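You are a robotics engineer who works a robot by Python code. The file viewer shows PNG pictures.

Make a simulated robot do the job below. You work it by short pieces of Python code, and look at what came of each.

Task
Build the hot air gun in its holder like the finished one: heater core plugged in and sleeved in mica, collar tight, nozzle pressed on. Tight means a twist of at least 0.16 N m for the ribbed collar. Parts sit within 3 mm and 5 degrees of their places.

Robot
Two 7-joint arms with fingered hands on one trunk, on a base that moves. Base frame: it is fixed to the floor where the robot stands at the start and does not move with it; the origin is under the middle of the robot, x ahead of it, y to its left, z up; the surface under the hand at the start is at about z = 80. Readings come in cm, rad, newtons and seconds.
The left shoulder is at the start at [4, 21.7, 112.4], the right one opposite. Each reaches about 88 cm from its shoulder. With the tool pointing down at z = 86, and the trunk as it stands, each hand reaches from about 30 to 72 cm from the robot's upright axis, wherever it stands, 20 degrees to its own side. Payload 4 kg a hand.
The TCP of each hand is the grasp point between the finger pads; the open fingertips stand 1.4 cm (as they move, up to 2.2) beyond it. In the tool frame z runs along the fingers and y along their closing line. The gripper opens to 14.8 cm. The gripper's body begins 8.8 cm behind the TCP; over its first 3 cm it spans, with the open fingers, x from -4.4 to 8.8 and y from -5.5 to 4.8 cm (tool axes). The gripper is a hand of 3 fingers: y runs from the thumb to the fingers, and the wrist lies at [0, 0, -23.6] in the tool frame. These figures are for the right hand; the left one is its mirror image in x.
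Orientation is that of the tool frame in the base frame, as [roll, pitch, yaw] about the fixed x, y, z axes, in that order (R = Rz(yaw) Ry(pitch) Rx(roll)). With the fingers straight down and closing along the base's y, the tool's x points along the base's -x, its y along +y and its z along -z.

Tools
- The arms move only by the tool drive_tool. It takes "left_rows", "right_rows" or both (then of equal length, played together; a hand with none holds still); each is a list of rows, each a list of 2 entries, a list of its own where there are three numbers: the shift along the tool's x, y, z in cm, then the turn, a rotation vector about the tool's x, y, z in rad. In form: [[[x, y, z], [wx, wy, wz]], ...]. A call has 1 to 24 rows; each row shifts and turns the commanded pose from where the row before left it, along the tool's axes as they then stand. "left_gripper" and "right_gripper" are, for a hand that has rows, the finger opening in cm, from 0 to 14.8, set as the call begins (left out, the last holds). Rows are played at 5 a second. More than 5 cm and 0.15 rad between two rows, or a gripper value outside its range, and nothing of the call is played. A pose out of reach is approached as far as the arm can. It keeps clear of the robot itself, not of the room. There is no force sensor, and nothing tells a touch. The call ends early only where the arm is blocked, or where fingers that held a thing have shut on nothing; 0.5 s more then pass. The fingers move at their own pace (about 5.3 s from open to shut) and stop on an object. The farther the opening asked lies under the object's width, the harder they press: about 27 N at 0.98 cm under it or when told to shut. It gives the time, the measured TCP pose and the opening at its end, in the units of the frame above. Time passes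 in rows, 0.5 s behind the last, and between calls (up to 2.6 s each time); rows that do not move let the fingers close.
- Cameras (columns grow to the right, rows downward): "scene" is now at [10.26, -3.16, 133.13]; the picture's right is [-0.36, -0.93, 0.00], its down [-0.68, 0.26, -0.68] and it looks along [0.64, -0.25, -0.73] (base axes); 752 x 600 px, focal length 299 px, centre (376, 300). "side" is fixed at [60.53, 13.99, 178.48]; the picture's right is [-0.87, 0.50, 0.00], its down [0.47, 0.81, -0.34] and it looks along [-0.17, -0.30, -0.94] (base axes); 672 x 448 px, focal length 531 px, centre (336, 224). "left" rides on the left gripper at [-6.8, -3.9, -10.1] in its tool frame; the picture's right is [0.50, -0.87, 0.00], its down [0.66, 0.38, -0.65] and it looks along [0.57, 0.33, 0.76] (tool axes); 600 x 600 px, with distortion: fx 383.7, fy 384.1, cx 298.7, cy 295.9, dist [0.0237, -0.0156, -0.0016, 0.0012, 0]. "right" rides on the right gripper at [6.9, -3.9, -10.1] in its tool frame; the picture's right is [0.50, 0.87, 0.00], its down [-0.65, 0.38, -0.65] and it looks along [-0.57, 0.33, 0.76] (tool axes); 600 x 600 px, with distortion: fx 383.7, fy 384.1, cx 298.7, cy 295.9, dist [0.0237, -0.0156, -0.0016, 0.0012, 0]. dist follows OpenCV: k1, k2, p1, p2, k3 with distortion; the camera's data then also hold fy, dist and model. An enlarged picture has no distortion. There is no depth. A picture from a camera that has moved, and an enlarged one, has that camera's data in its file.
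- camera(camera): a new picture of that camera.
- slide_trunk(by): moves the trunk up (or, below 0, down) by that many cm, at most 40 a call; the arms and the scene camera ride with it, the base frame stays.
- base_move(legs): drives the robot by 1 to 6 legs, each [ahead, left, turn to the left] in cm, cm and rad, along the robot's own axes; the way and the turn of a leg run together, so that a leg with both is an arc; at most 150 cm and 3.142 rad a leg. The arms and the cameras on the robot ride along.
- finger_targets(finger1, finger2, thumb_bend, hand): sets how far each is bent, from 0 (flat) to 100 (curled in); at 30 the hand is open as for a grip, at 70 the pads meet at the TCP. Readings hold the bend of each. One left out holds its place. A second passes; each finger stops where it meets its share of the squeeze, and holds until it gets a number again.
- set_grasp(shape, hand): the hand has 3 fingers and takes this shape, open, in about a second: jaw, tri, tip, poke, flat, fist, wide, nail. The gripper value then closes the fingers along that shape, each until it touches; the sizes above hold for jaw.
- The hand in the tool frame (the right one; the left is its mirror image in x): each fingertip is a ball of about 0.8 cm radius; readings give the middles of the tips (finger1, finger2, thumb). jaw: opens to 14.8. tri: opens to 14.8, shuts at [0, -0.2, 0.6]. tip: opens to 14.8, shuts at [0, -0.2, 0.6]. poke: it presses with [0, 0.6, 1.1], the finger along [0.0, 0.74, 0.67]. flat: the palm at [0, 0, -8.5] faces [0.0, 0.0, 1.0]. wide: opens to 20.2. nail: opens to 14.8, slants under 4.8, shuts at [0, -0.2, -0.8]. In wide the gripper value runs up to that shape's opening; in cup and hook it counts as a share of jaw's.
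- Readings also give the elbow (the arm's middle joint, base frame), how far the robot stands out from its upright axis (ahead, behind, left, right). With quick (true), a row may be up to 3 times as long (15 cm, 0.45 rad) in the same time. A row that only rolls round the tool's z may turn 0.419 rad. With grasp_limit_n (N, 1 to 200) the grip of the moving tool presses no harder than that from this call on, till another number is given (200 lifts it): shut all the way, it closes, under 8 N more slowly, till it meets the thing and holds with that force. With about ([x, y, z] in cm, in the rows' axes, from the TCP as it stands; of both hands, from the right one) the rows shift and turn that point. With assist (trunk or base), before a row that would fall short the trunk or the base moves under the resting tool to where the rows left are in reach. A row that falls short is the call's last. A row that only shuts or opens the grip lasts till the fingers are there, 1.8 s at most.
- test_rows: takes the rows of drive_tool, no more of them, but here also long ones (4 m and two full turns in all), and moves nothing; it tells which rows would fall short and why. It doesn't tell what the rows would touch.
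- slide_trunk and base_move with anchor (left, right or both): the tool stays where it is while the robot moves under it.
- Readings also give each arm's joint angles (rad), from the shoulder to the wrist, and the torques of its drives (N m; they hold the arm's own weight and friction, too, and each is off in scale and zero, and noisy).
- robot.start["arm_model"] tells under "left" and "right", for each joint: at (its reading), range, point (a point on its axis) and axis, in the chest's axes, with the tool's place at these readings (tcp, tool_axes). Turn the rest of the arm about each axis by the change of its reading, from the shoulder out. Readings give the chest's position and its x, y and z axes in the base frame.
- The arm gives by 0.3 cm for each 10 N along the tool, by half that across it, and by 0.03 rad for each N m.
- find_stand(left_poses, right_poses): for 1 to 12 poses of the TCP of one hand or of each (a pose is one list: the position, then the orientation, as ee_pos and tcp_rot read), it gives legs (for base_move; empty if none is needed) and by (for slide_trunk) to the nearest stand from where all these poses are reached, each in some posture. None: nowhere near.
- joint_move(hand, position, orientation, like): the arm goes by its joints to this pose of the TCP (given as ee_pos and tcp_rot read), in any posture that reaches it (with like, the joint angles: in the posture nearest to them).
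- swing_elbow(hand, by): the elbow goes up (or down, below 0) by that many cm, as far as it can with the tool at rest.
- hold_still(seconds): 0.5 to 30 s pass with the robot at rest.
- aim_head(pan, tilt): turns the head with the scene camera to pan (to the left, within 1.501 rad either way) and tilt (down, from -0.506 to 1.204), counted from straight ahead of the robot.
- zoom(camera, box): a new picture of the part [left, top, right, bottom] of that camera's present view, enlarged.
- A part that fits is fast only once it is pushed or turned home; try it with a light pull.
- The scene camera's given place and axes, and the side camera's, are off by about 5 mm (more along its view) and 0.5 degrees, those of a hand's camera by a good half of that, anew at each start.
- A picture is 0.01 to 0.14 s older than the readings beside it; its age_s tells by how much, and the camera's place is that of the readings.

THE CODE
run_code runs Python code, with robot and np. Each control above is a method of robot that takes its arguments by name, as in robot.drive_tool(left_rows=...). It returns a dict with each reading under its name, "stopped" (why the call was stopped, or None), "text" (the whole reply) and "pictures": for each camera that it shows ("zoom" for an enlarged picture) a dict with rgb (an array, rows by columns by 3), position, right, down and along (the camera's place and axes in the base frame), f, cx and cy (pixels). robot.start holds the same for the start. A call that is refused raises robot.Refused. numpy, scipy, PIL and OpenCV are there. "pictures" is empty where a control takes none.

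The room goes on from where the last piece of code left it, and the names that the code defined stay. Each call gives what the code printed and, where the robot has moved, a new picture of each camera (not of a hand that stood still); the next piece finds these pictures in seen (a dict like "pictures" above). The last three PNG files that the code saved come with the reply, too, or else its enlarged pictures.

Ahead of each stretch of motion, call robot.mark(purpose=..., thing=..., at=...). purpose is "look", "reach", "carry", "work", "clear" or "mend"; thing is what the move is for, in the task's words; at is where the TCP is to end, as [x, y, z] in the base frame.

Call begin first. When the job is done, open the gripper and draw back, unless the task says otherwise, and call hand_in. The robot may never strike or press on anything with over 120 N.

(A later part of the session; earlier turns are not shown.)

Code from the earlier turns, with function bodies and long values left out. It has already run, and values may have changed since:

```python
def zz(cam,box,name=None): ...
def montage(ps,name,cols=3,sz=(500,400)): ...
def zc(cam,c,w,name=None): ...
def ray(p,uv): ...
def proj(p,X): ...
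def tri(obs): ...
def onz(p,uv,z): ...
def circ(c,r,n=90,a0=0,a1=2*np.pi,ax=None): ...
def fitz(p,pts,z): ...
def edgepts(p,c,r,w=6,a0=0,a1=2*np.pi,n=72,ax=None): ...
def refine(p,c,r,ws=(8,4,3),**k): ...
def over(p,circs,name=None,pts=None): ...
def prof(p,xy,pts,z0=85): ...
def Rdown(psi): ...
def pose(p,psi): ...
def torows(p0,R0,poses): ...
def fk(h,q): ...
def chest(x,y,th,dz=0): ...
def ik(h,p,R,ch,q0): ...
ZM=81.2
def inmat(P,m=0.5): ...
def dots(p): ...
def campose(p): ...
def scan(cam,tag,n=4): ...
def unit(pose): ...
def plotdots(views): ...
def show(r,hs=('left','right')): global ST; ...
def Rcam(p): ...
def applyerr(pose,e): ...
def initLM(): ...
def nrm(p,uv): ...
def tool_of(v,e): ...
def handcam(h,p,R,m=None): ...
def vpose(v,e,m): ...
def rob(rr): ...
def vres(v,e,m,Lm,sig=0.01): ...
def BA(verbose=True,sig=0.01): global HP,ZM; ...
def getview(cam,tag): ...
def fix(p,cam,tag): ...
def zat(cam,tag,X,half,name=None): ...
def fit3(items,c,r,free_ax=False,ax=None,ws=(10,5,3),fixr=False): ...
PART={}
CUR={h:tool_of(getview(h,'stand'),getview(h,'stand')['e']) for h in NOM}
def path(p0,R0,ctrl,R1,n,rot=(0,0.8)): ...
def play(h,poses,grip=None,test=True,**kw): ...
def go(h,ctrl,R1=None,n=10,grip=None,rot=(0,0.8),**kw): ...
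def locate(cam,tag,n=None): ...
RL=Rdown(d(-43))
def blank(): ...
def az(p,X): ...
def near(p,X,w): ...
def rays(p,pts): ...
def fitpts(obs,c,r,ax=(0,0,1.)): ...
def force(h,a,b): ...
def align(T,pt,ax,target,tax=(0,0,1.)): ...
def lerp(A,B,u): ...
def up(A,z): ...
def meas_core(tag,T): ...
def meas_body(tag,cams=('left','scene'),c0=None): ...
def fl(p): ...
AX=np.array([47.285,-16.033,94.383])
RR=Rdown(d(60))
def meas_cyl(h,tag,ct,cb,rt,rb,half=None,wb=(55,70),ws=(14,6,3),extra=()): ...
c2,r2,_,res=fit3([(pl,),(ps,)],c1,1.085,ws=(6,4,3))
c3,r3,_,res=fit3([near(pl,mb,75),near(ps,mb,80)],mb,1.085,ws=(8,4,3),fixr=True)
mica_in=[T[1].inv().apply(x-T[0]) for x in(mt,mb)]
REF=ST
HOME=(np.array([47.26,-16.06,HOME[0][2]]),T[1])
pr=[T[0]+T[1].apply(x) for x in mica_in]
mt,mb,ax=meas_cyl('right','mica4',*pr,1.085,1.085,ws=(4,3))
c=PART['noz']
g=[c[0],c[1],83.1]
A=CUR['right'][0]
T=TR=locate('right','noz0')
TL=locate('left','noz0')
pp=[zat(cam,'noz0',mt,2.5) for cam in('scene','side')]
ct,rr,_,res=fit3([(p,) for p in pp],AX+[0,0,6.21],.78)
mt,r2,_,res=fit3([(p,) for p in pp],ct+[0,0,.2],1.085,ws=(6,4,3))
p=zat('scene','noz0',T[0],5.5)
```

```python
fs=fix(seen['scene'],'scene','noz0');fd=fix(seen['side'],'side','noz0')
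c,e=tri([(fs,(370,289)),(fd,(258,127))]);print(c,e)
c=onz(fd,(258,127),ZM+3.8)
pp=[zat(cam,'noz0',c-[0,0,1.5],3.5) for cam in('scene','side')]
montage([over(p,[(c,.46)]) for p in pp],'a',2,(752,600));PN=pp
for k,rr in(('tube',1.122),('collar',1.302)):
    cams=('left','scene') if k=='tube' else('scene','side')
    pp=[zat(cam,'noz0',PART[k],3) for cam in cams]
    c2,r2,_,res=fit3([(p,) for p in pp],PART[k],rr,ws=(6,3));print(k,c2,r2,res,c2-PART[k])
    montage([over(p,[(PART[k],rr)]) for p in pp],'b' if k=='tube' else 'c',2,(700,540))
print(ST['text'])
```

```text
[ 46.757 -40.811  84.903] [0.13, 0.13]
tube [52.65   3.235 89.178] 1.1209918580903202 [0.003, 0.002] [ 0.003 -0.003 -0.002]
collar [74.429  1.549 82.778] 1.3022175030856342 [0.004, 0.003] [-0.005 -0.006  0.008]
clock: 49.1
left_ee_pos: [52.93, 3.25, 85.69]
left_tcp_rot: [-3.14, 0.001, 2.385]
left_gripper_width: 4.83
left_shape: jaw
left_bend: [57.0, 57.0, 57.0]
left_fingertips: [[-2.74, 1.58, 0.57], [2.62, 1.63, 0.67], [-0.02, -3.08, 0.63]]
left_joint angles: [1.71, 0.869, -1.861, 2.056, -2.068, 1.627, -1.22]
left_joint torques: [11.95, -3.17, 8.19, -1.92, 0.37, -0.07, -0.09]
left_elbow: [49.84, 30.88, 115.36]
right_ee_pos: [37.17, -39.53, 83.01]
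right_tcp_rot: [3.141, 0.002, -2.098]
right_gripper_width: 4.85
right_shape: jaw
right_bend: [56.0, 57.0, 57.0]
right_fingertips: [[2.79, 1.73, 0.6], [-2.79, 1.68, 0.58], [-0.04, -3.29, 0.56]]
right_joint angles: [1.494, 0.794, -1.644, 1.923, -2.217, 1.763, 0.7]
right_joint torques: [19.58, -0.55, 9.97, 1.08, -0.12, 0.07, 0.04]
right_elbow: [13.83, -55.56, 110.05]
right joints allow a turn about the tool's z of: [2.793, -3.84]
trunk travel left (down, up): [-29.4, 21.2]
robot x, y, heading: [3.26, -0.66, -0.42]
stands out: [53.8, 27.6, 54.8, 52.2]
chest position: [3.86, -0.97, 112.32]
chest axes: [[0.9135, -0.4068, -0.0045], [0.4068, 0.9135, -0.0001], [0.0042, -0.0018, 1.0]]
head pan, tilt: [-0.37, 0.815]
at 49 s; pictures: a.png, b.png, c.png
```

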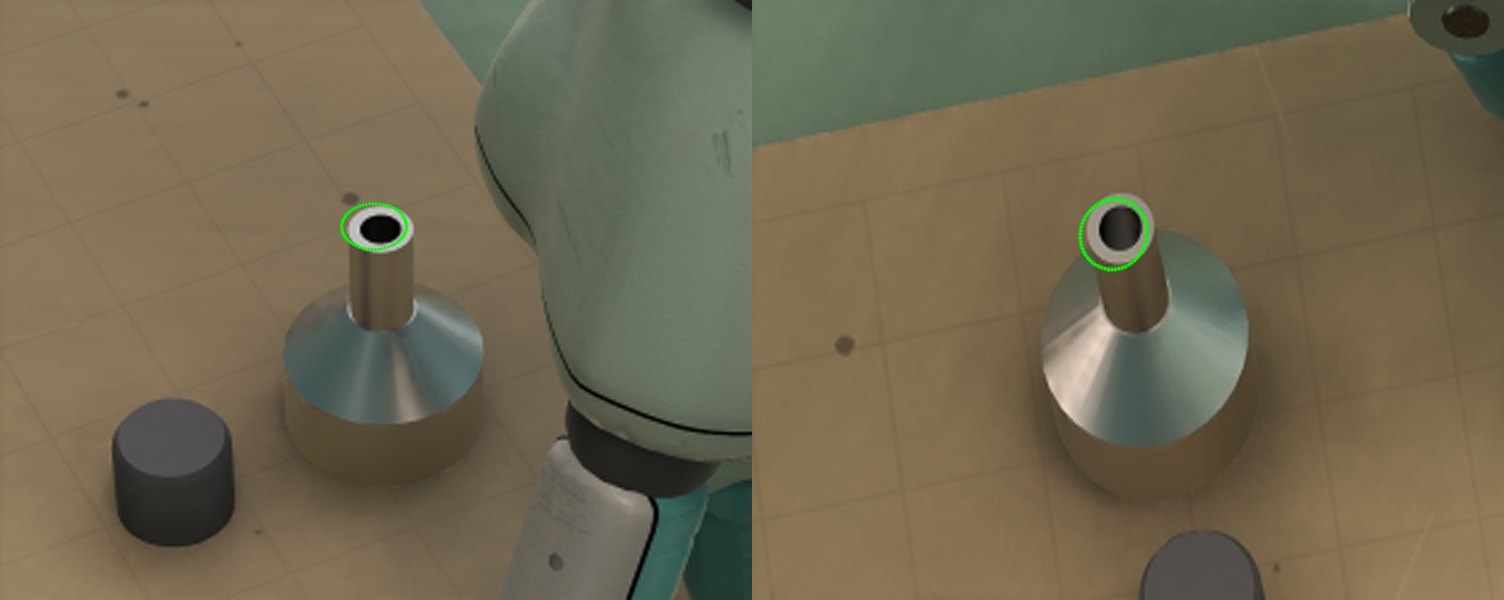

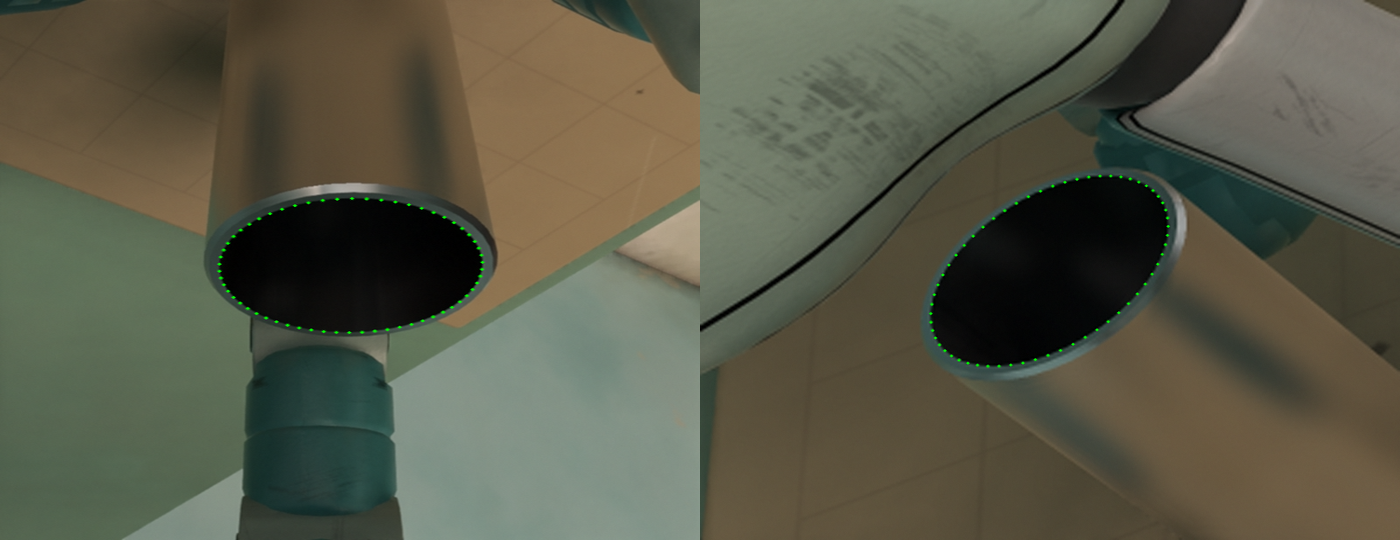

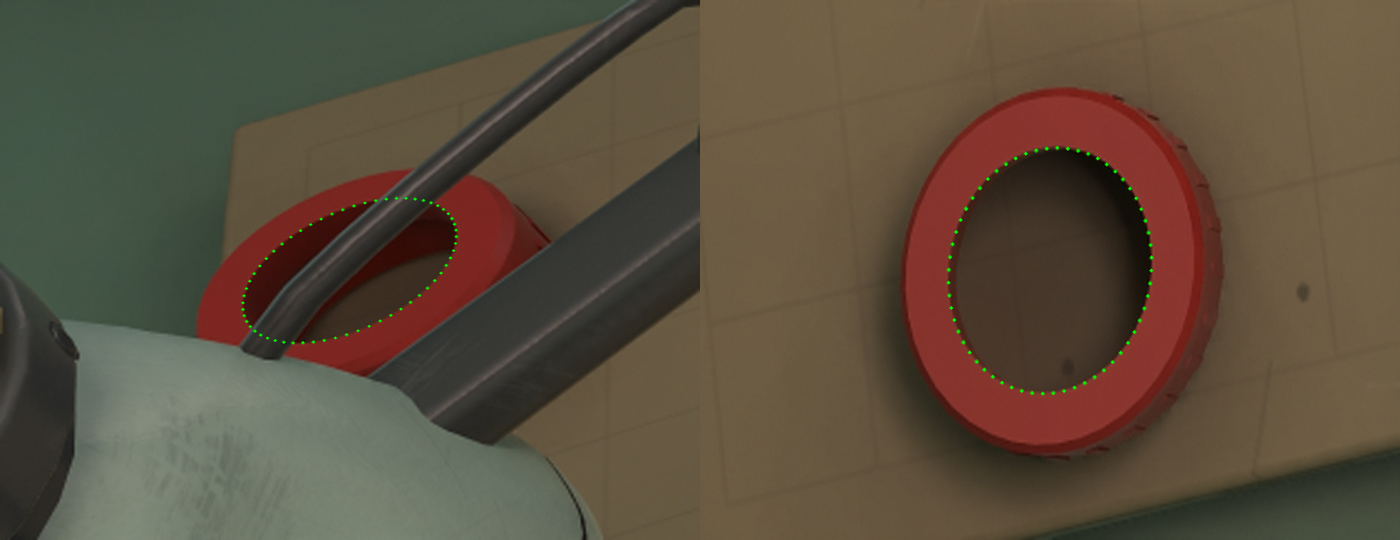

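```python
c2,r2,_,res=fit3([(p,) for p in PN],tri([(PN[0],(381,229)),(PN[1],((1121-752)*672/752,228*448/600))])[0],.46,ws=(3,3));print('noz',c2,r2,res);PART['noz']=c2
AX=np.array([47.268,-16.038,94.384]);MT=mt
CUR['left']=TL;c=PART['tube'];g=np.array([c[0],c[1],TL[0][2]])
robot.mark(purpose='reach',thing='steel heater tube',at=fl(g))
r=play('left',[(g,RL)]*6,grip=0,grasp_limit_n=12)
T=locate('left','tube1');locate('scene','tube1')
tt,tb,ax=meas_cyl('left','tube1',c,c-[0,0,7.85],1.122,1.45)
```

```text
noz [ 46.676 -40.633  84.986] 0.462998932413666 [0.0, 0.0]
t 50.7 stopped: None
left [52.57, 3.36, 85.48] [-3.137, 0.001, 2.396] w 2.28 bend [65.0, 65.0, 64.0] tips [[-1.65, 0.86, 0.47], [1.45, 0.85, 0.48], [-0.01, -1.8, 0.42]]
   q [1.709, 0.871, -1.861, 2.065, -2.07, 1.628, -1.206] tau [11.95, -3.09, 8.46, -2.05, 0.31, -0.15, -0.06]
   aim [52.646  3.238 85.629] [3.142 0.    2.391]
locate left dots 5 of 7 res 0.001 0.003 e [ 0.014 -0.12   0.111  0.001 -0.002 -0.002] sd [0.008 0.007 0.009]
   true tool [52.584  3.24  85.591] [-3.139  0.002  2.394] minus aim [-0.062  0.002 -0.037] [-0.004  0.001  0.003]
locate scene dots 26 of 27 res 0.003 0.01 e [-0.006  0.01  -0.007  0.    -0.    -0.   ] sd [0.017 0.019 0.009]
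top [52.592  3.202 89.21 ] [0.004, 0.001] bot [52.667  3.215 81.441] [0.004, 0.005] len 7.77 ax [-0.01  -0.002  1.   ]
at 51 s; pictures: scene, left, side, a.png, b.png
```

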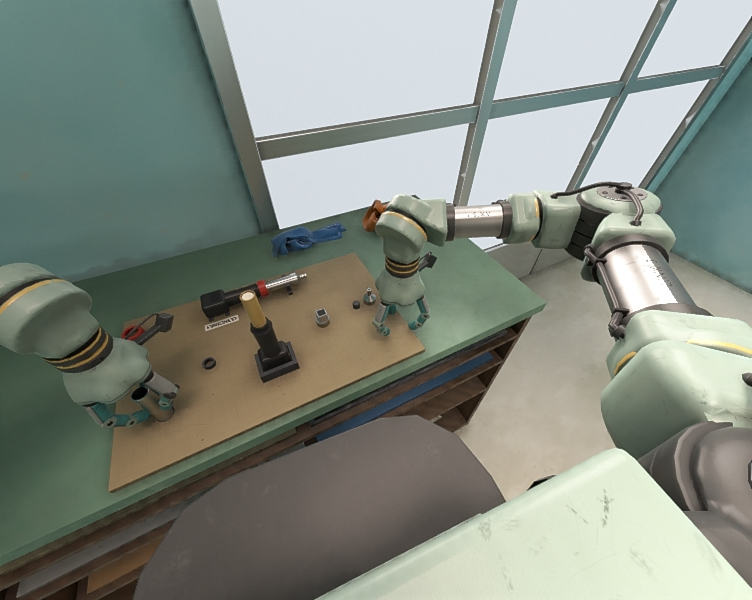

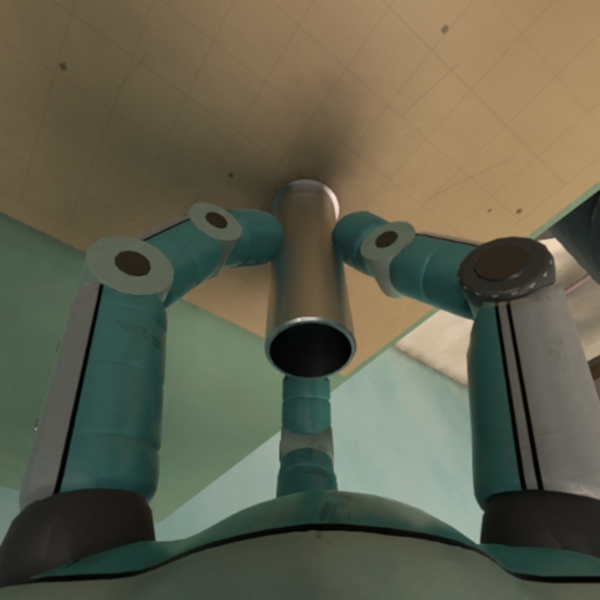

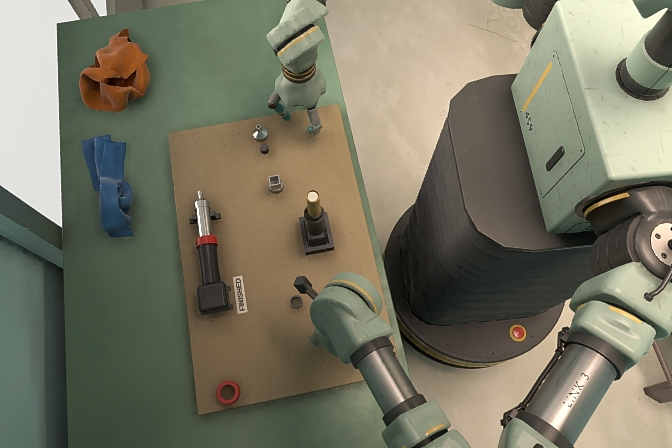

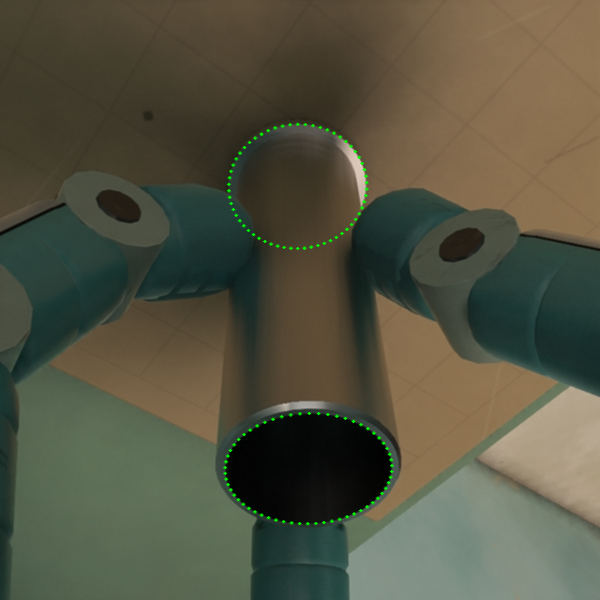

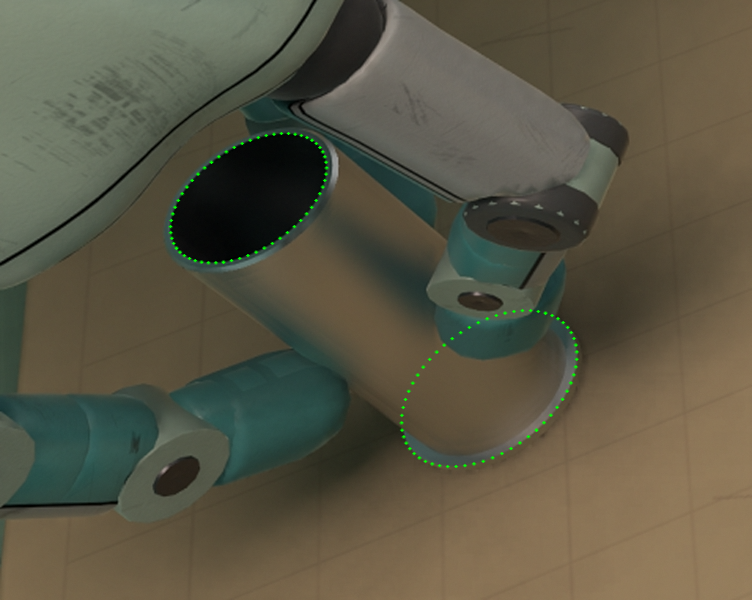

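```python
CUR['left']=T;g=T[0]
tube_in=[T[1].inv().apply(x-T[0]) for x in(tt,tb)]
H=align(T,tt-8*ax,ax,MT+[0,0,0.6])
robot.mark(purpose='carry',thing='steel heater tube',at=fl(H[0]))
r=go('left',[[g[0],g[1],94],[g[0],g[1]-2,108],[H[0][0],H[0][1],109],H[0]],H[1],n=20)
T=locate('left','tube2');locate('scene','tube2')
tt,tb,ax=meas_cyl('left','tube2',*[T[0]+T[1].apply(x) for x in tube_in],1.122,1.45,extra=[(MT,1.085)])
```

```text
t 55.7 stopped: None
left [47.31, -15.93, 105.78] [-3.131, -0.012, 2.396] w 2.25 bend [65.0, 65.0, 64.0] tips [[-1.65, 0.86, 0.47], [1.45, 0.85, 0.48], [0.0, -1.76, 0.58]]
   q [2.019, 0.319, -1.656, 1.646, -1.766, 1.944, -1.218] tau [14.34, -1.18, 8.15, -4.11, 0.35, -0.11, -0.05]
   aim [ 47.166 -16.008 105.769] [-3.131 -0.004  2.394]
locate left dots 13 of 18 res 0.002 0.006 e [-0.    -0.138  0.03  -0.002 -0.003 -0.002] sd [0.015 0.016 0.011]
   true tool [ 47.31  -16.068 105.81 ] [-3.131 -0.009  2.394] minus aim [ 0.143 -0.06   0.042] [0.004 0.003 0.   ]
locate scene dots 30 of 31 res 0.002 0.008 e [-0.005  0.008  0.003  0.    -0.     0.   ] sd [0.015 0.018 0.008]
top [ 47.345 -16.232 109.432] [0.004, 0.004] bot [ 47.307 -15.996 101.445] [0.006, 0.004] len 7.991 ax [ 0.005 -0.03   1.   ]
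at 56 s; pictures: scene, left, side, a.png, b.png
```

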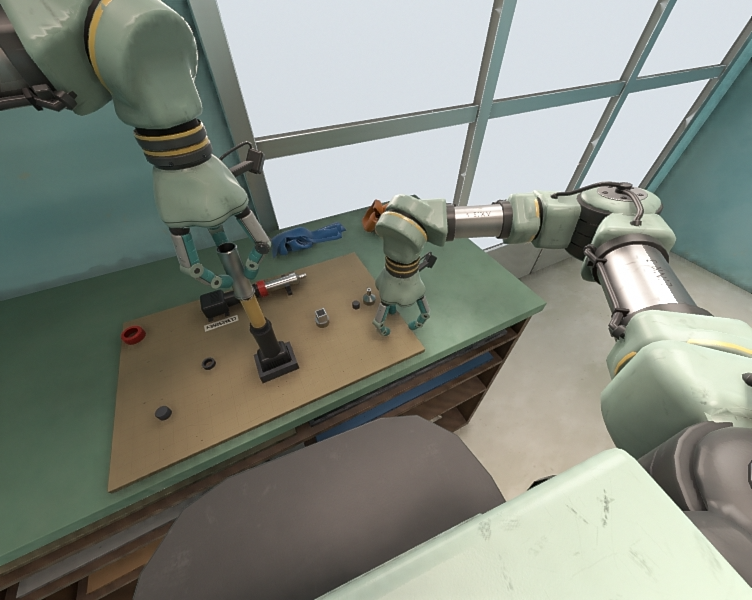

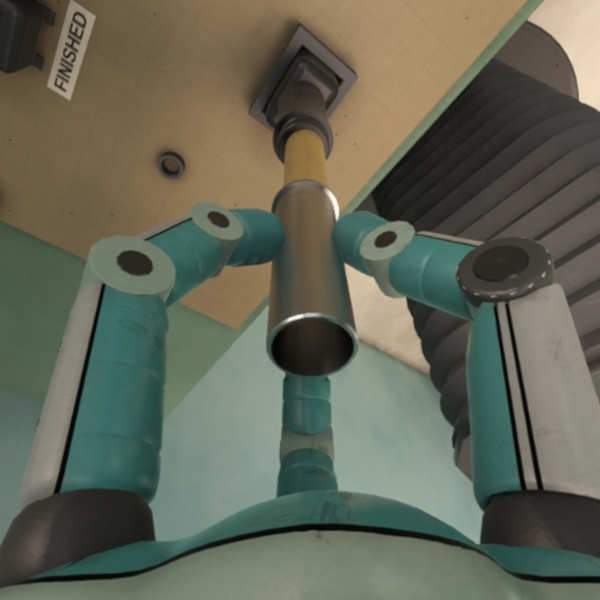

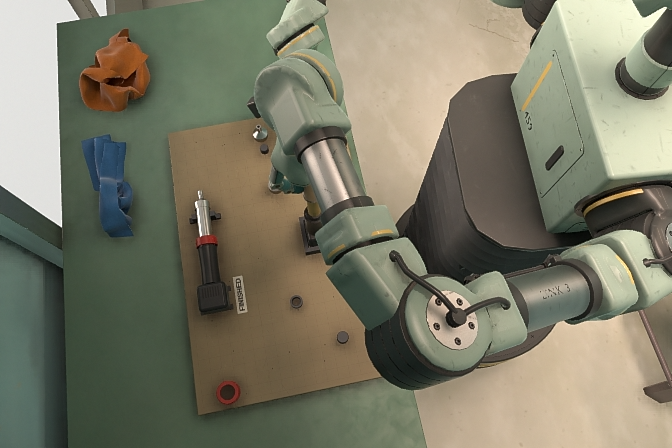

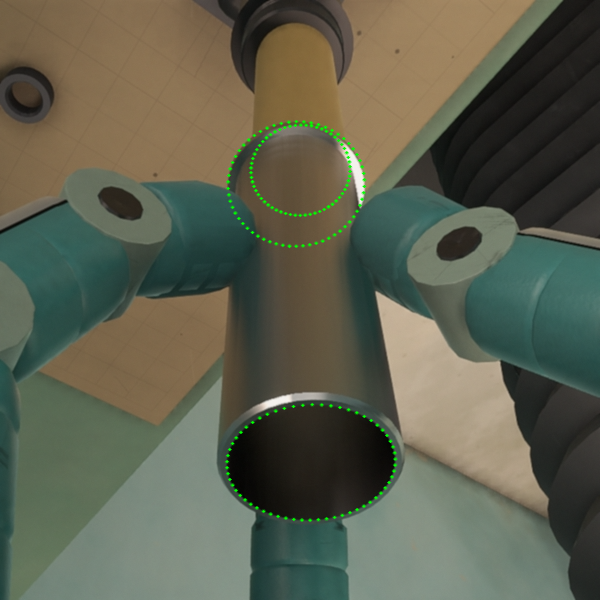

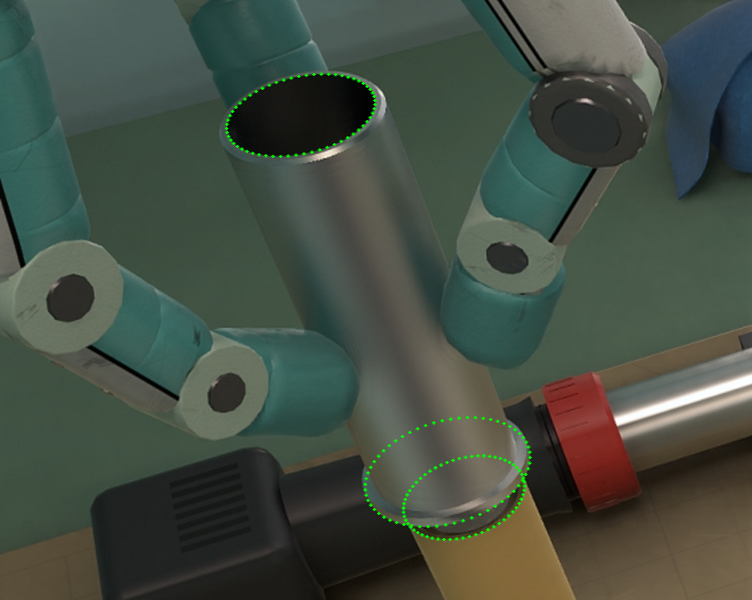

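```python
def meas_flange(tag,tb,ax):
    pl=zat('left',tag,tb,2.0);ps=zat('scene',tag,tb,2.2)
    c3,r3,_,res=fit3([near(pl,tb,60),near(ps,tb,75)],tb,1.45,ws=(8,5,3),fixr=True,ax=ax);print('lower edge',c3,r3,res)
    c4,r4,_,res=fit3([near(pl,tb,90),near(ps,tb,110)],c3+0.2*ax,1.45,ws=(5,4,3),ax=ax);print('upper edge',c4,r4,res)
    over(pl,[(c3,r3,ax),(c4,r4,ax)],'a');over(ps,[(c3,r3,ax),(c4,r4,ax),(MT,1.085)],'b')
    return c3,c4
c3,c4=meas_flange('tube2',tb,ax)
```

```text
lower edge [ 47.318 -15.989 101.44 ] 1.45 [0.002, 0.004]
upper edge [ 47.323 -15.999 101.633] 1.4408636409078117 [0.002, 0.002]
at 56 s; pictures: a.png, b.png
```

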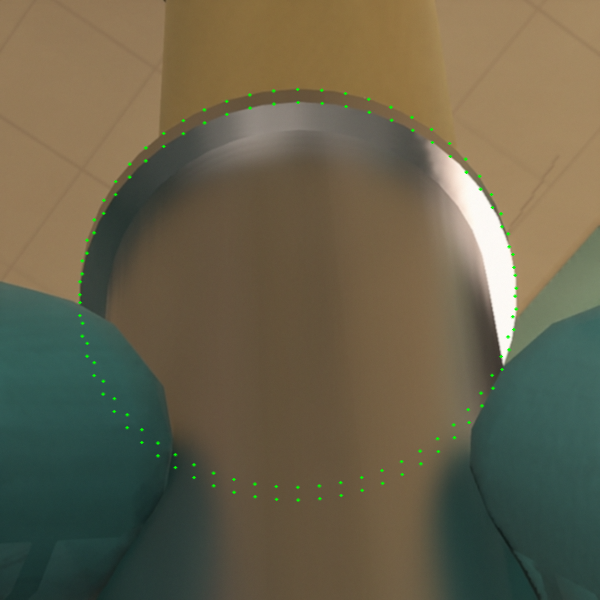

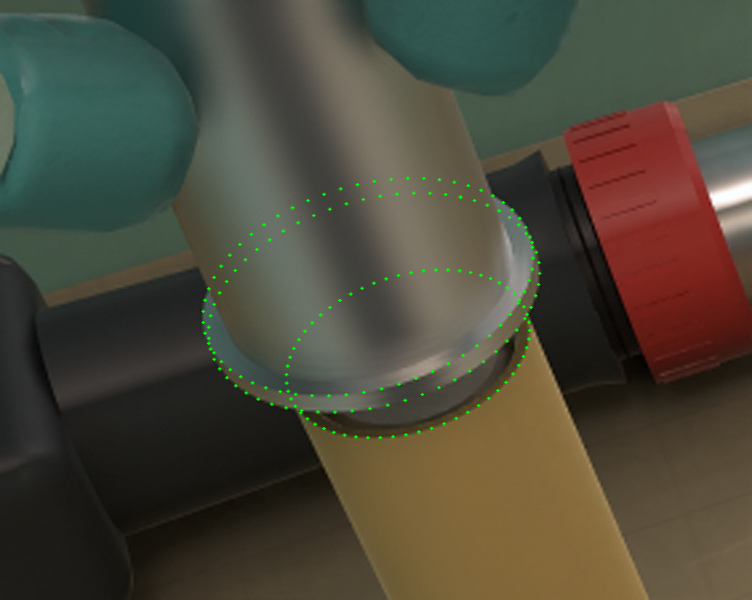

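```python
tb=c3;ax=(tt-tb)/np.linalg.norm(tt-tb)
tube_in=[T[1].inv().apply(x-T[0]) for x in(tt,tb)]
REF=ST;CUR['left']=T;A=align(T,tb,ax,MT+[0.02,0,0.35])
robot.mark(purpose='carry',thing='steel heater tube: slide it over the mica sleeve',at=fl(A[0]-[0,0,6.75]))
r=play('left',[lerp(T,A,u) for u in(.3,.7,1)])
def meas_tube(tag):
    T=locate('left',tag);locate('scene',tag)
    pr=[T[0]+T[1].apply(x) for x in tube_in];print('pred',pr)
    tt,tb,ax=meas_cyl('left',tag,*pr,1.122,1.45,ws=(8,4,3))
    tb,_=meas_flange(tag,np.r_[tb[:2],tt[2]-8],ax);ax=(tt-tb)/np.linalg.norm(tt-tb);print('off',tb-MT,'ax',ax)
    return T,tt,tb,ax
T,tt,tb,ax=meas_tube('tube3')
```

```text
t 56.7 stopped: None
left [47.17, -15.78, 105.29] [-3.116, 0.014, 2.395] w 2.18 bend [65.0, 65.0, 64.0] tips [[-1.7, 0.85, 0.61], [1.45, 0.85, 0.48], [0.0, -1.76, 0.58]]
   q [2.005, 0.344, -1.637, 1.688, -1.775, 1.915, -1.18] tau [14.07, -1.2, 8.71, -3.86, 0.33, -0.18, -0.07]
   aim [ 47.206 -15.986 105.507] [-3.111  0.014  2.394]
locate left dots 13 of 17 res 0.002 0.003 e [ 0.003 -0.093  0.153 -0.001 -0.    -0.001] sd [0.015 0.014 0.01 ]
   true tool [ 47.173 -15.873 105.443] [-3.116  0.015  2.394] minus aim [-0.034  0.112 -0.065] [ 0.003 -0.003 -0.   ]
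locate scene dots 30 of 31 res 0.003 0.01 e [-0.004  0.003  0.006  0.    -0.     0.   ] sd [0.015 0.018 0.008]
pred [array([ 47.184, -15.937, 109.067]), array([ 47.209, -15.916, 101.072])]
top [ 47.233 -15.868 109.049] [0.003, 0.0] bot [ 47.22  -15.91  101.054] [0.005, 0.0] len 7.994 ax [0.002 0.005 1.   ]
lower edge [ 47.221 -15.915 101.056] 1.45 [0.002, 0.003]
upper edge [ 47.224 -15.917 101.251] 1.4424943869880784 [0.002, 0.003]
off [0.012 0.124 0.269] ax [0.002 0.006 1.   ]
at 57 s; pictures: scene, left, side, a.png, b.png
```

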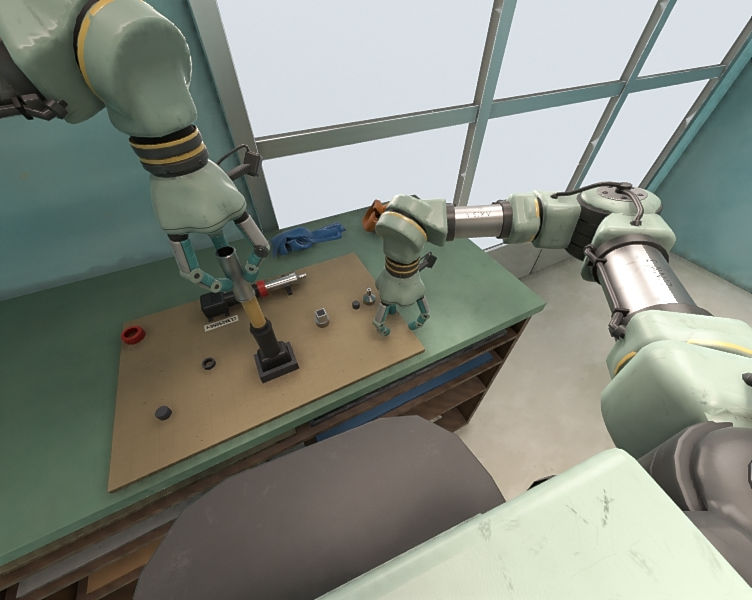

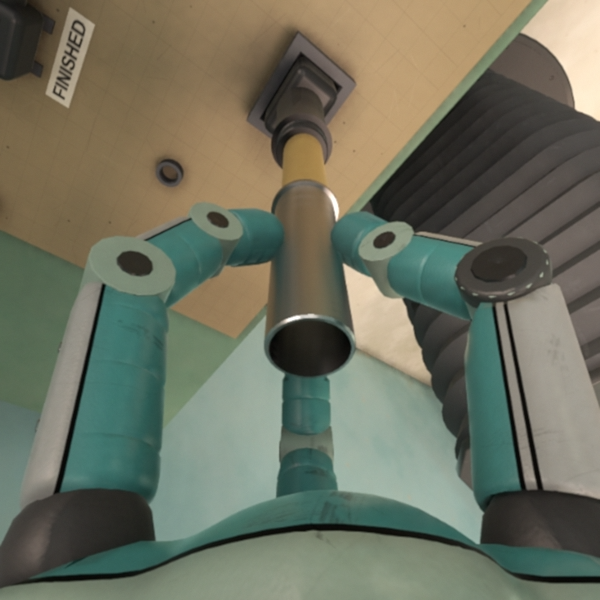

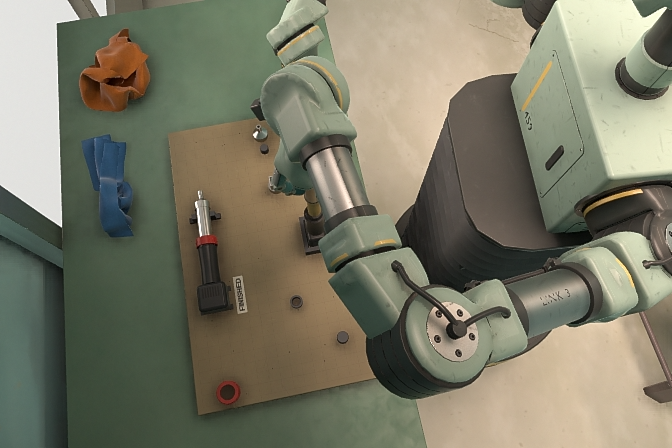

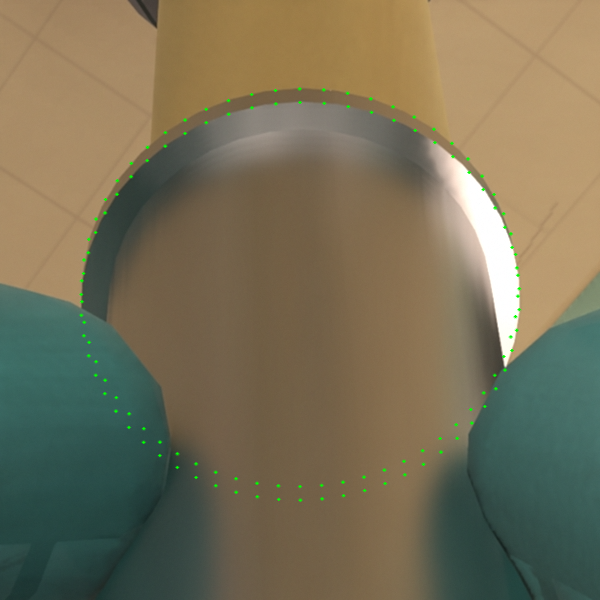

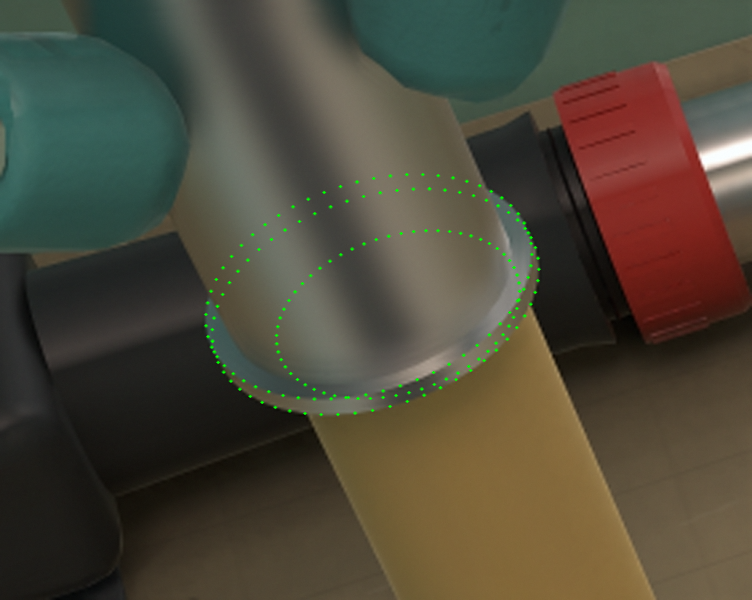

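```python
tube_in=[T[1].inv().apply(x-T[0]) for x in(tt,tb)]
REF=ST;CUR['left']=T;A=(T[0]+[0,-0.1,0],T[1])
r=play('left',[up(A,z) for z in(-.06,-.15,-.3,-.45,-.6,-.75)]);print('F',force('left',REF,ST))
T,tt,tb,ax=meas_tube('tube4');sh=meas_body('tube4')
```

```text
t 58.1 stopped: None
left [47.11, -16.0, 104.78] [-3.116, 0.014, 2.395] w 2.17 bend [65.0, 65.0, 64.0] tips [[-1.7, 0.85, 0.61], [1.45, 0.85, 0.48], [0.0, -1.76, 0.58]]
   q [1.995, 0.342, -1.639, 1.696, -1.782, 1.904, -1.166] tau [14.36, -1.13, 8.45, -3.73, 0.33, -0.15, -0.02]
   aim [ 47.173 -15.973 104.693] [-3.116  0.015  2.394]
F [ 0.222 -0.326  0.119  0.035  0.073 -0.05 ]
locate left dots 14 of 15 res 0.002 0.004 e [-0.038  0.038  0.085 -0.001 -0.001 -0.001] sd [0.015 0.014 0.01 ]
   true tool [ 47.072 -15.962 104.865] [-3.116  0.015  2.394] minus aim [-0.101  0.011  0.172] [ 0. -0.  0.]
locate scene dots 30 of 31 res 0.003 0.009 e [-0.013  0.01   0.001  0.    -0.    -0.   ] sd [0.015 0.018 0.008]
pred [array([ 47.131, -15.958, 108.471]), array([ 47.122, -16.002, 100.478])]
top [ 47.104 -15.952 108.472] [0.003, 0.001] bot [ 47.139 -16.008 100.477] [0.0, 0.001] len 7.995 ax [-0.004  0.007  1.   ]
lower edge [ 47.144 -16.012 100.481] 1.45 [0.002, 0.003]
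upper edge [ 47.146 -16.015 100.673] 1.4405479902093146 [0.002, 0.003]
off [-0.066  0.027 -0.306] ax [-0.005  0.008  1.   ]
shoulder [ 47.267 -16.039  93.181] 1.798452061209947 [0.002, 0.003] moved [ 0.02   0.006 -0.001]
at 58 s; pictures: scene, left, side, a.png, b.png, c.png
```

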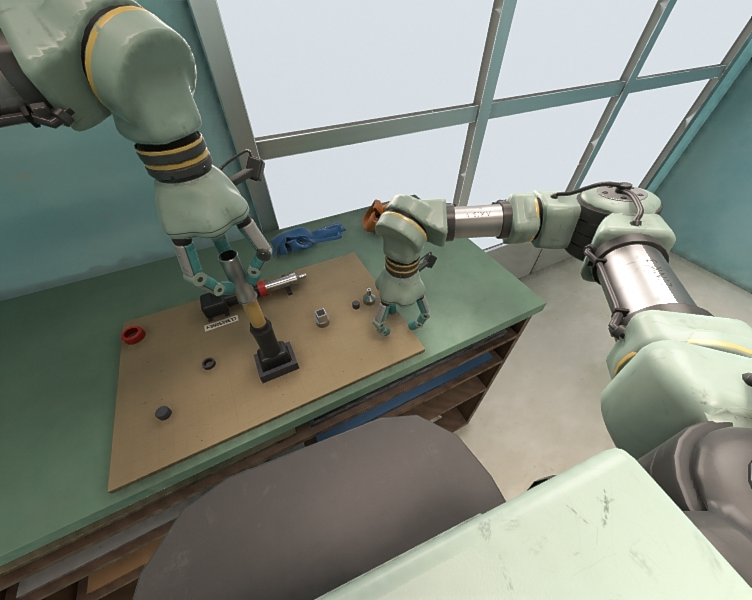

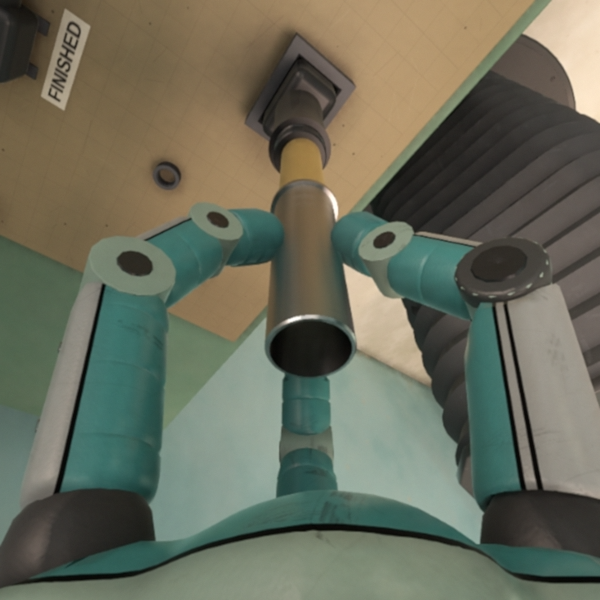

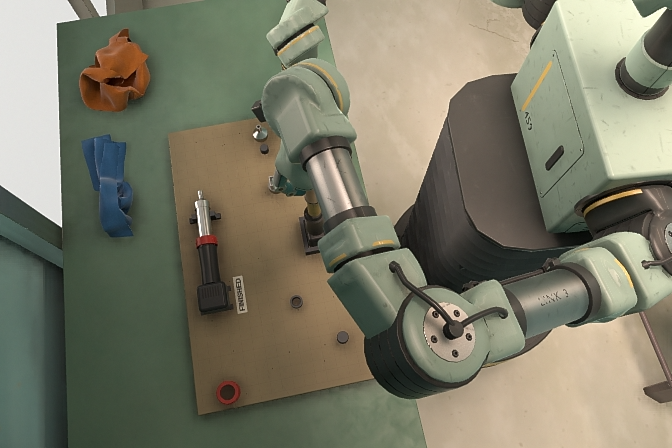

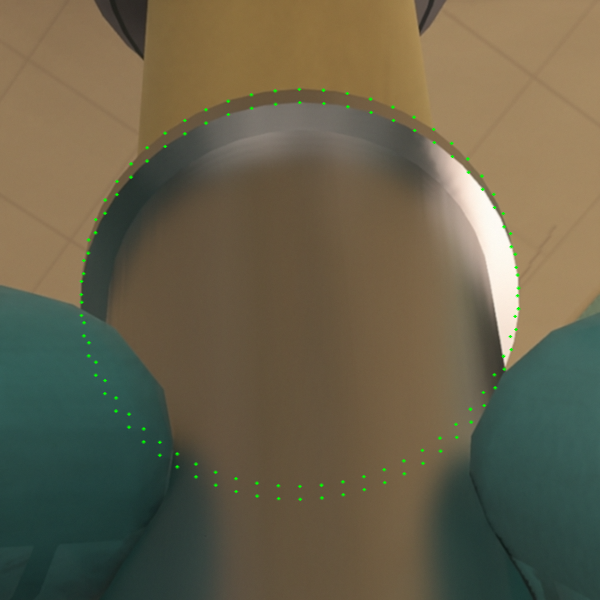

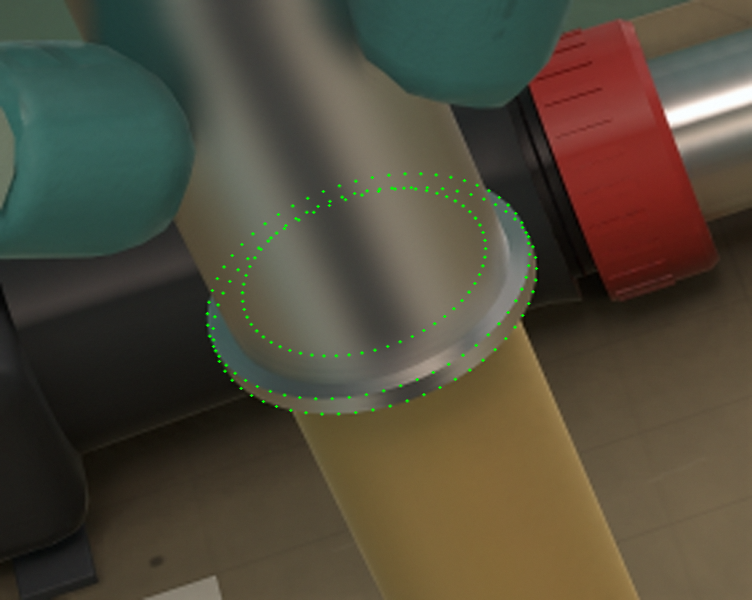

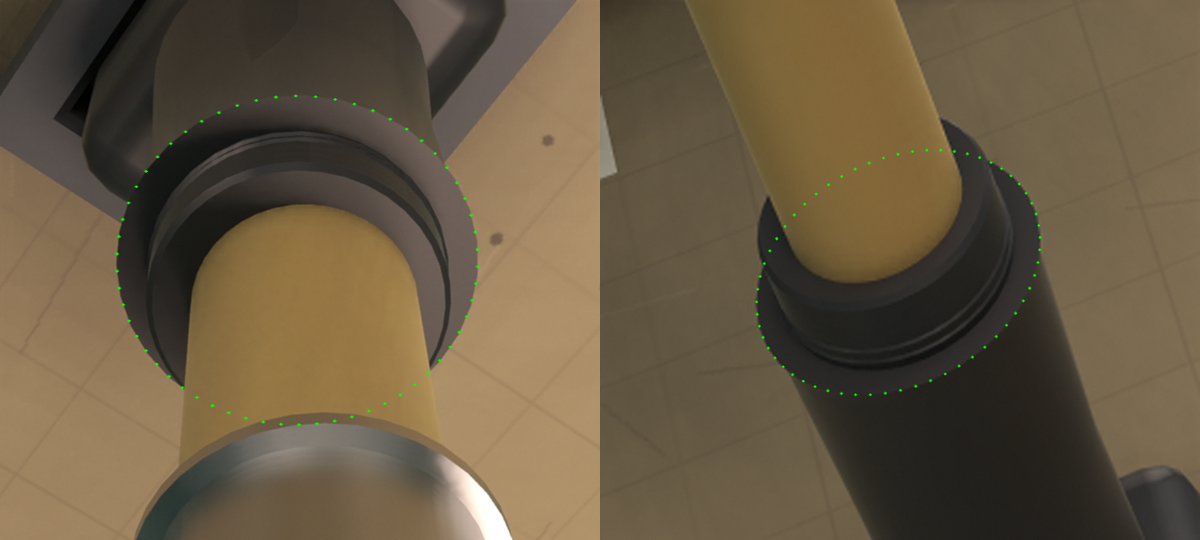

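```python
tube_in=[T[1].inv().apply(x-T[0]) for x in(tt,tb)]
CUR['left']=T;HOME=align(T,tb,ax,AX)
zs=[5.85,5.45,4.9,4.2,3.4,2.6,1.8,1.1,.55,.2,0];z0=tb[2]-AX[2]
poses=[up(lerp(up(T,-z0),HOME,min(1,(i+1)/4)),z) for i,z in enumerate(zs)]
r=play('left',poses);print('F',force('left',REF,ST))
T,tt,tb,ax=meas_tube('tube5');sh=meas_body('tube5');print(tb-sh)
```

```text
t 60.6 stopped: None
left [47.02, -16.06, 98.62] [-3.118, 0.005, 2.394] w 2.24 bend [65.0, 65.0, 64.0] tips [[-1.7, 0.85, 0.61], [1.45, 0.85, 0.48], [0.01, -1.84, 0.54]]
   q [1.883, 0.351, -1.672, 1.763, -1.845, 1.812, -1.077] tau [13.53, -1.59, 7.71, -2.97, 0.34, -0.03, -0.07]
   aim [ 47.218 -16.021  98.768] [-3.118  0.006  2.394]
F [ 1.288 -0.914  2.398  0.009  0.335 -0.002]
locate left dots 11 of 12 res 0.001 0.004 e [ 0.081  0.043  0.102 -0.001  0.001  0.   ] sd [0.014 0.011 0.009]
   true tool [ 47.101 -16.017  98.722] [-3.117  0.005  2.394] minus aim [-0.117  0.003 -0.046] [-0.     0.002 -0.   ]
locate scene dots 29 of 30 res 0.003 0.009 e [-0.015  0.004  0.004  0.    -0.    -0.   ] sd [0.015 0.018 0.008]
pred [array([ 47.159, -16.034, 102.329]), array([ 47.142, -16.035,  94.338])]
top [ 47.163 -16.013 102.384] [0.0, 0.0] bot [ 47.152 -16.032  94.396] [0.005, 0.002] len 7.988 ax [0.001 0.002 1.   ]
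lower edge [ 47.148 -16.033  94.395] 1.45 [0.002, 0.003]
upper edge [ 47.152 -16.034  94.587] 1.4428026130363452 [0.001, 0.003]
off [-0.061  0.007 -6.392] ax [0.002 0.002 1.   ]
shoulder [ 47.271 -16.024  93.18 ] 1.798227441726316 [0.003, 0.003] moved [ 0.024  0.022 -0.003]
[-0.123 -0.009  1.215]
at 61 s; pictures: scene, left, side, a.png, b.png, c.png
```

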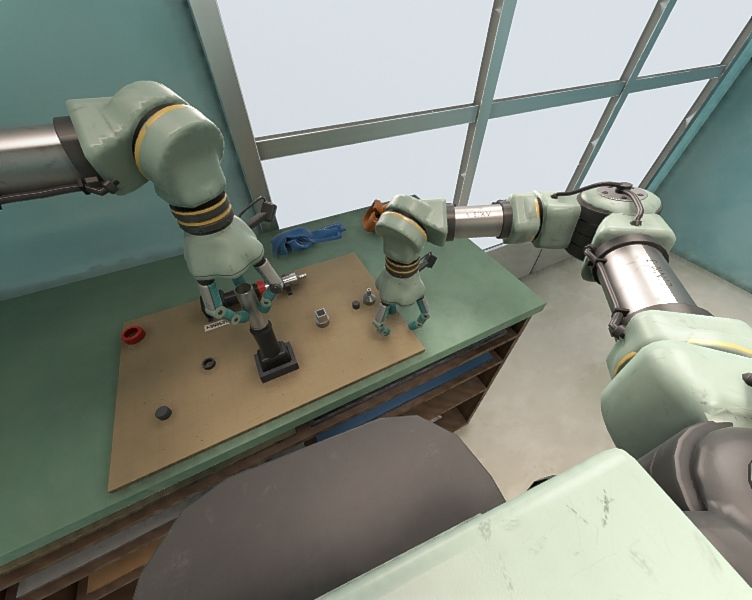

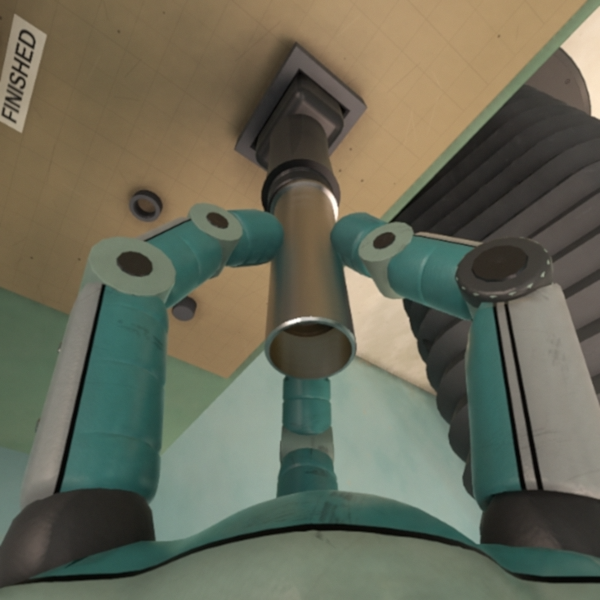

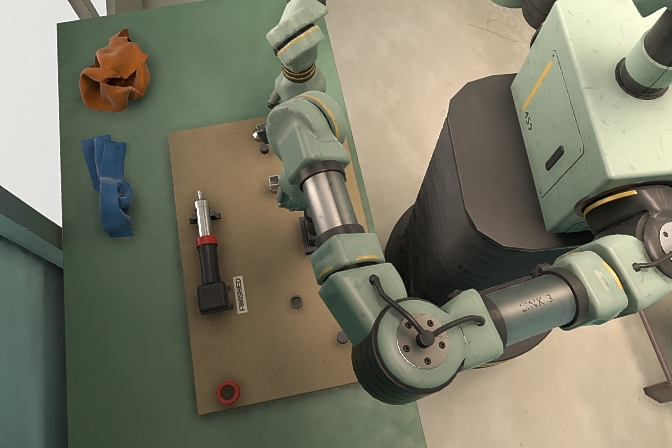

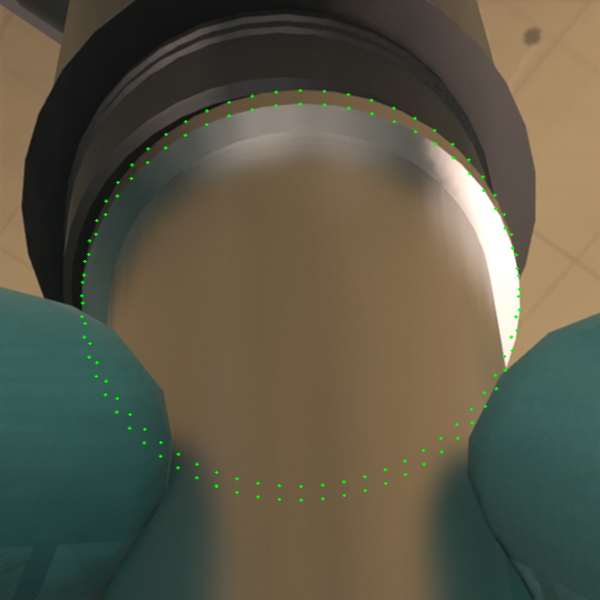

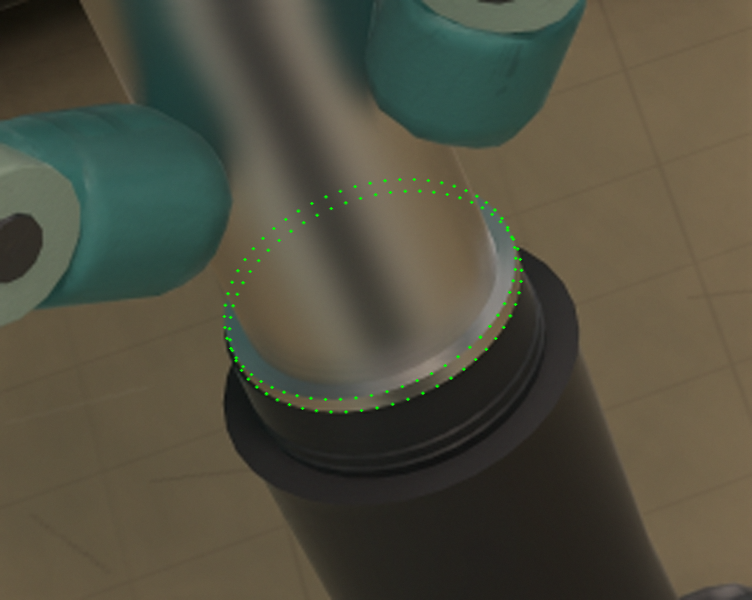

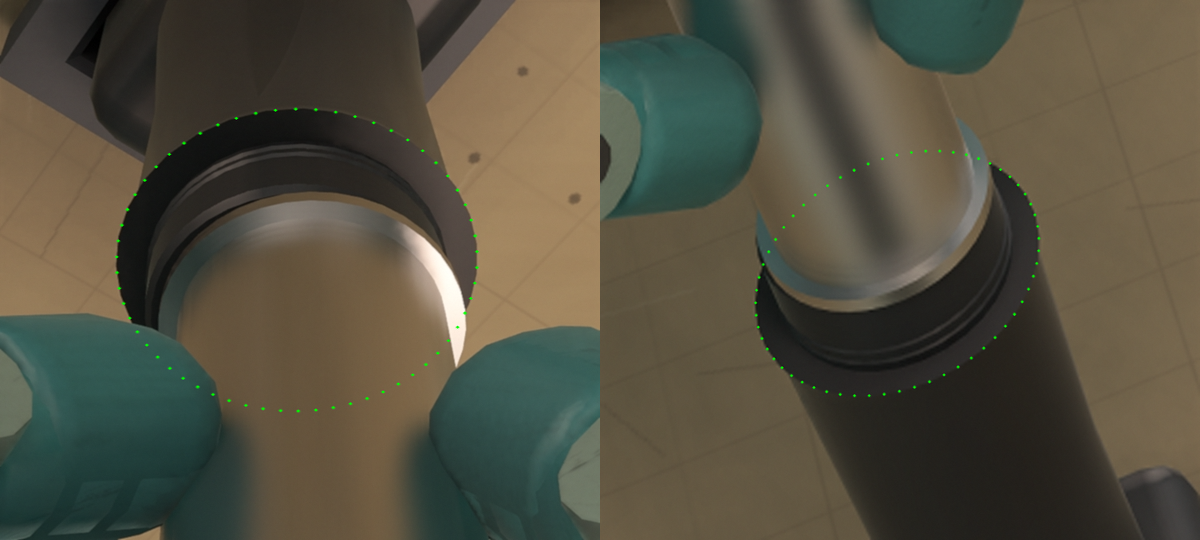

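```python
tube_in=[T[1].inv().apply(x-T[0]) for x in(tt,tb)]
CUR['left']=T;A=(T[0]+[0.11,0,0.02],T[1])
r=play('left',[lerp(T,A,.5),A]);print('F',force('left',REF,ST))
T,tt,tb,ax=meas_tube('tube6');sh=meas_body('tube6');print(tb-sh)
```

```text
t 61.5 stopped: None
left [47.19, -16.08, 98.71] [-3.118, 0.005, 2.394] w 2.29 bend [65.0, 66.0, 64.0] tips [[-1.7, 0.85, 0.61], [1.45, 0.85, 0.48], [0.07, -1.73, 0.54]]
   q [1.883, 0.351, -1.674, 1.759, -1.843, 1.812, -1.08] tau [14.73, -1.43, 7.95, -3.37, 0.27, -0.08, -0.1]
   aim [ 47.211 -16.017  98.742] [-3.117  0.005  2.394]
F [ 0.604 -0.791  0.374 -0.044  0.276  0.03 ]
locate left dots 11 of 12 res 0.001 0.004 e [-0.014  0.073 -0.004 -0.     0.002  0.   ] sd [0.014 0.011 0.009]
   true tool [ 47.176 -16.007  98.706] [-3.117  0.004  2.394] minus aim [-0.034  0.011 -0.037] [0.001 0.001 0.   ]
locate scene dots 29 of 30 res 0.003 0.009 e [-0.007  0.013 -0.001  0.    -0.     0.   ] sd [0.015 0.018 0.008]
pred [array([ 47.241, -16.006, 102.367]), array([ 47.221, -16.018,  94.378])]
top [ 47.308 -16.034 102.394] [0.0, 0.0] bot [ 47.181 -16.03   94.396] [0.005, 0.002] len 7.999 ax [ 0.016 -0.001  1.   ]
lower edge [ 47.185 -16.03   94.403] 1.45 [0.002, 0.003]
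upper edge [ 47.192 -16.033  94.596] 1.4423049114236153 [0.002, 0.002]
off [-0.024  0.009 -6.384] ax [ 0.015 -0.     1.   ]
shoulder [ 47.302 -16.034  93.179] 1.7978361083009577 [0.002, 0.003] moved [ 0.055  0.011 -0.004]
[-0.117  0.004  1.224]
at 61 s; pictures: scene, side, a.png, b.png, c.png
```

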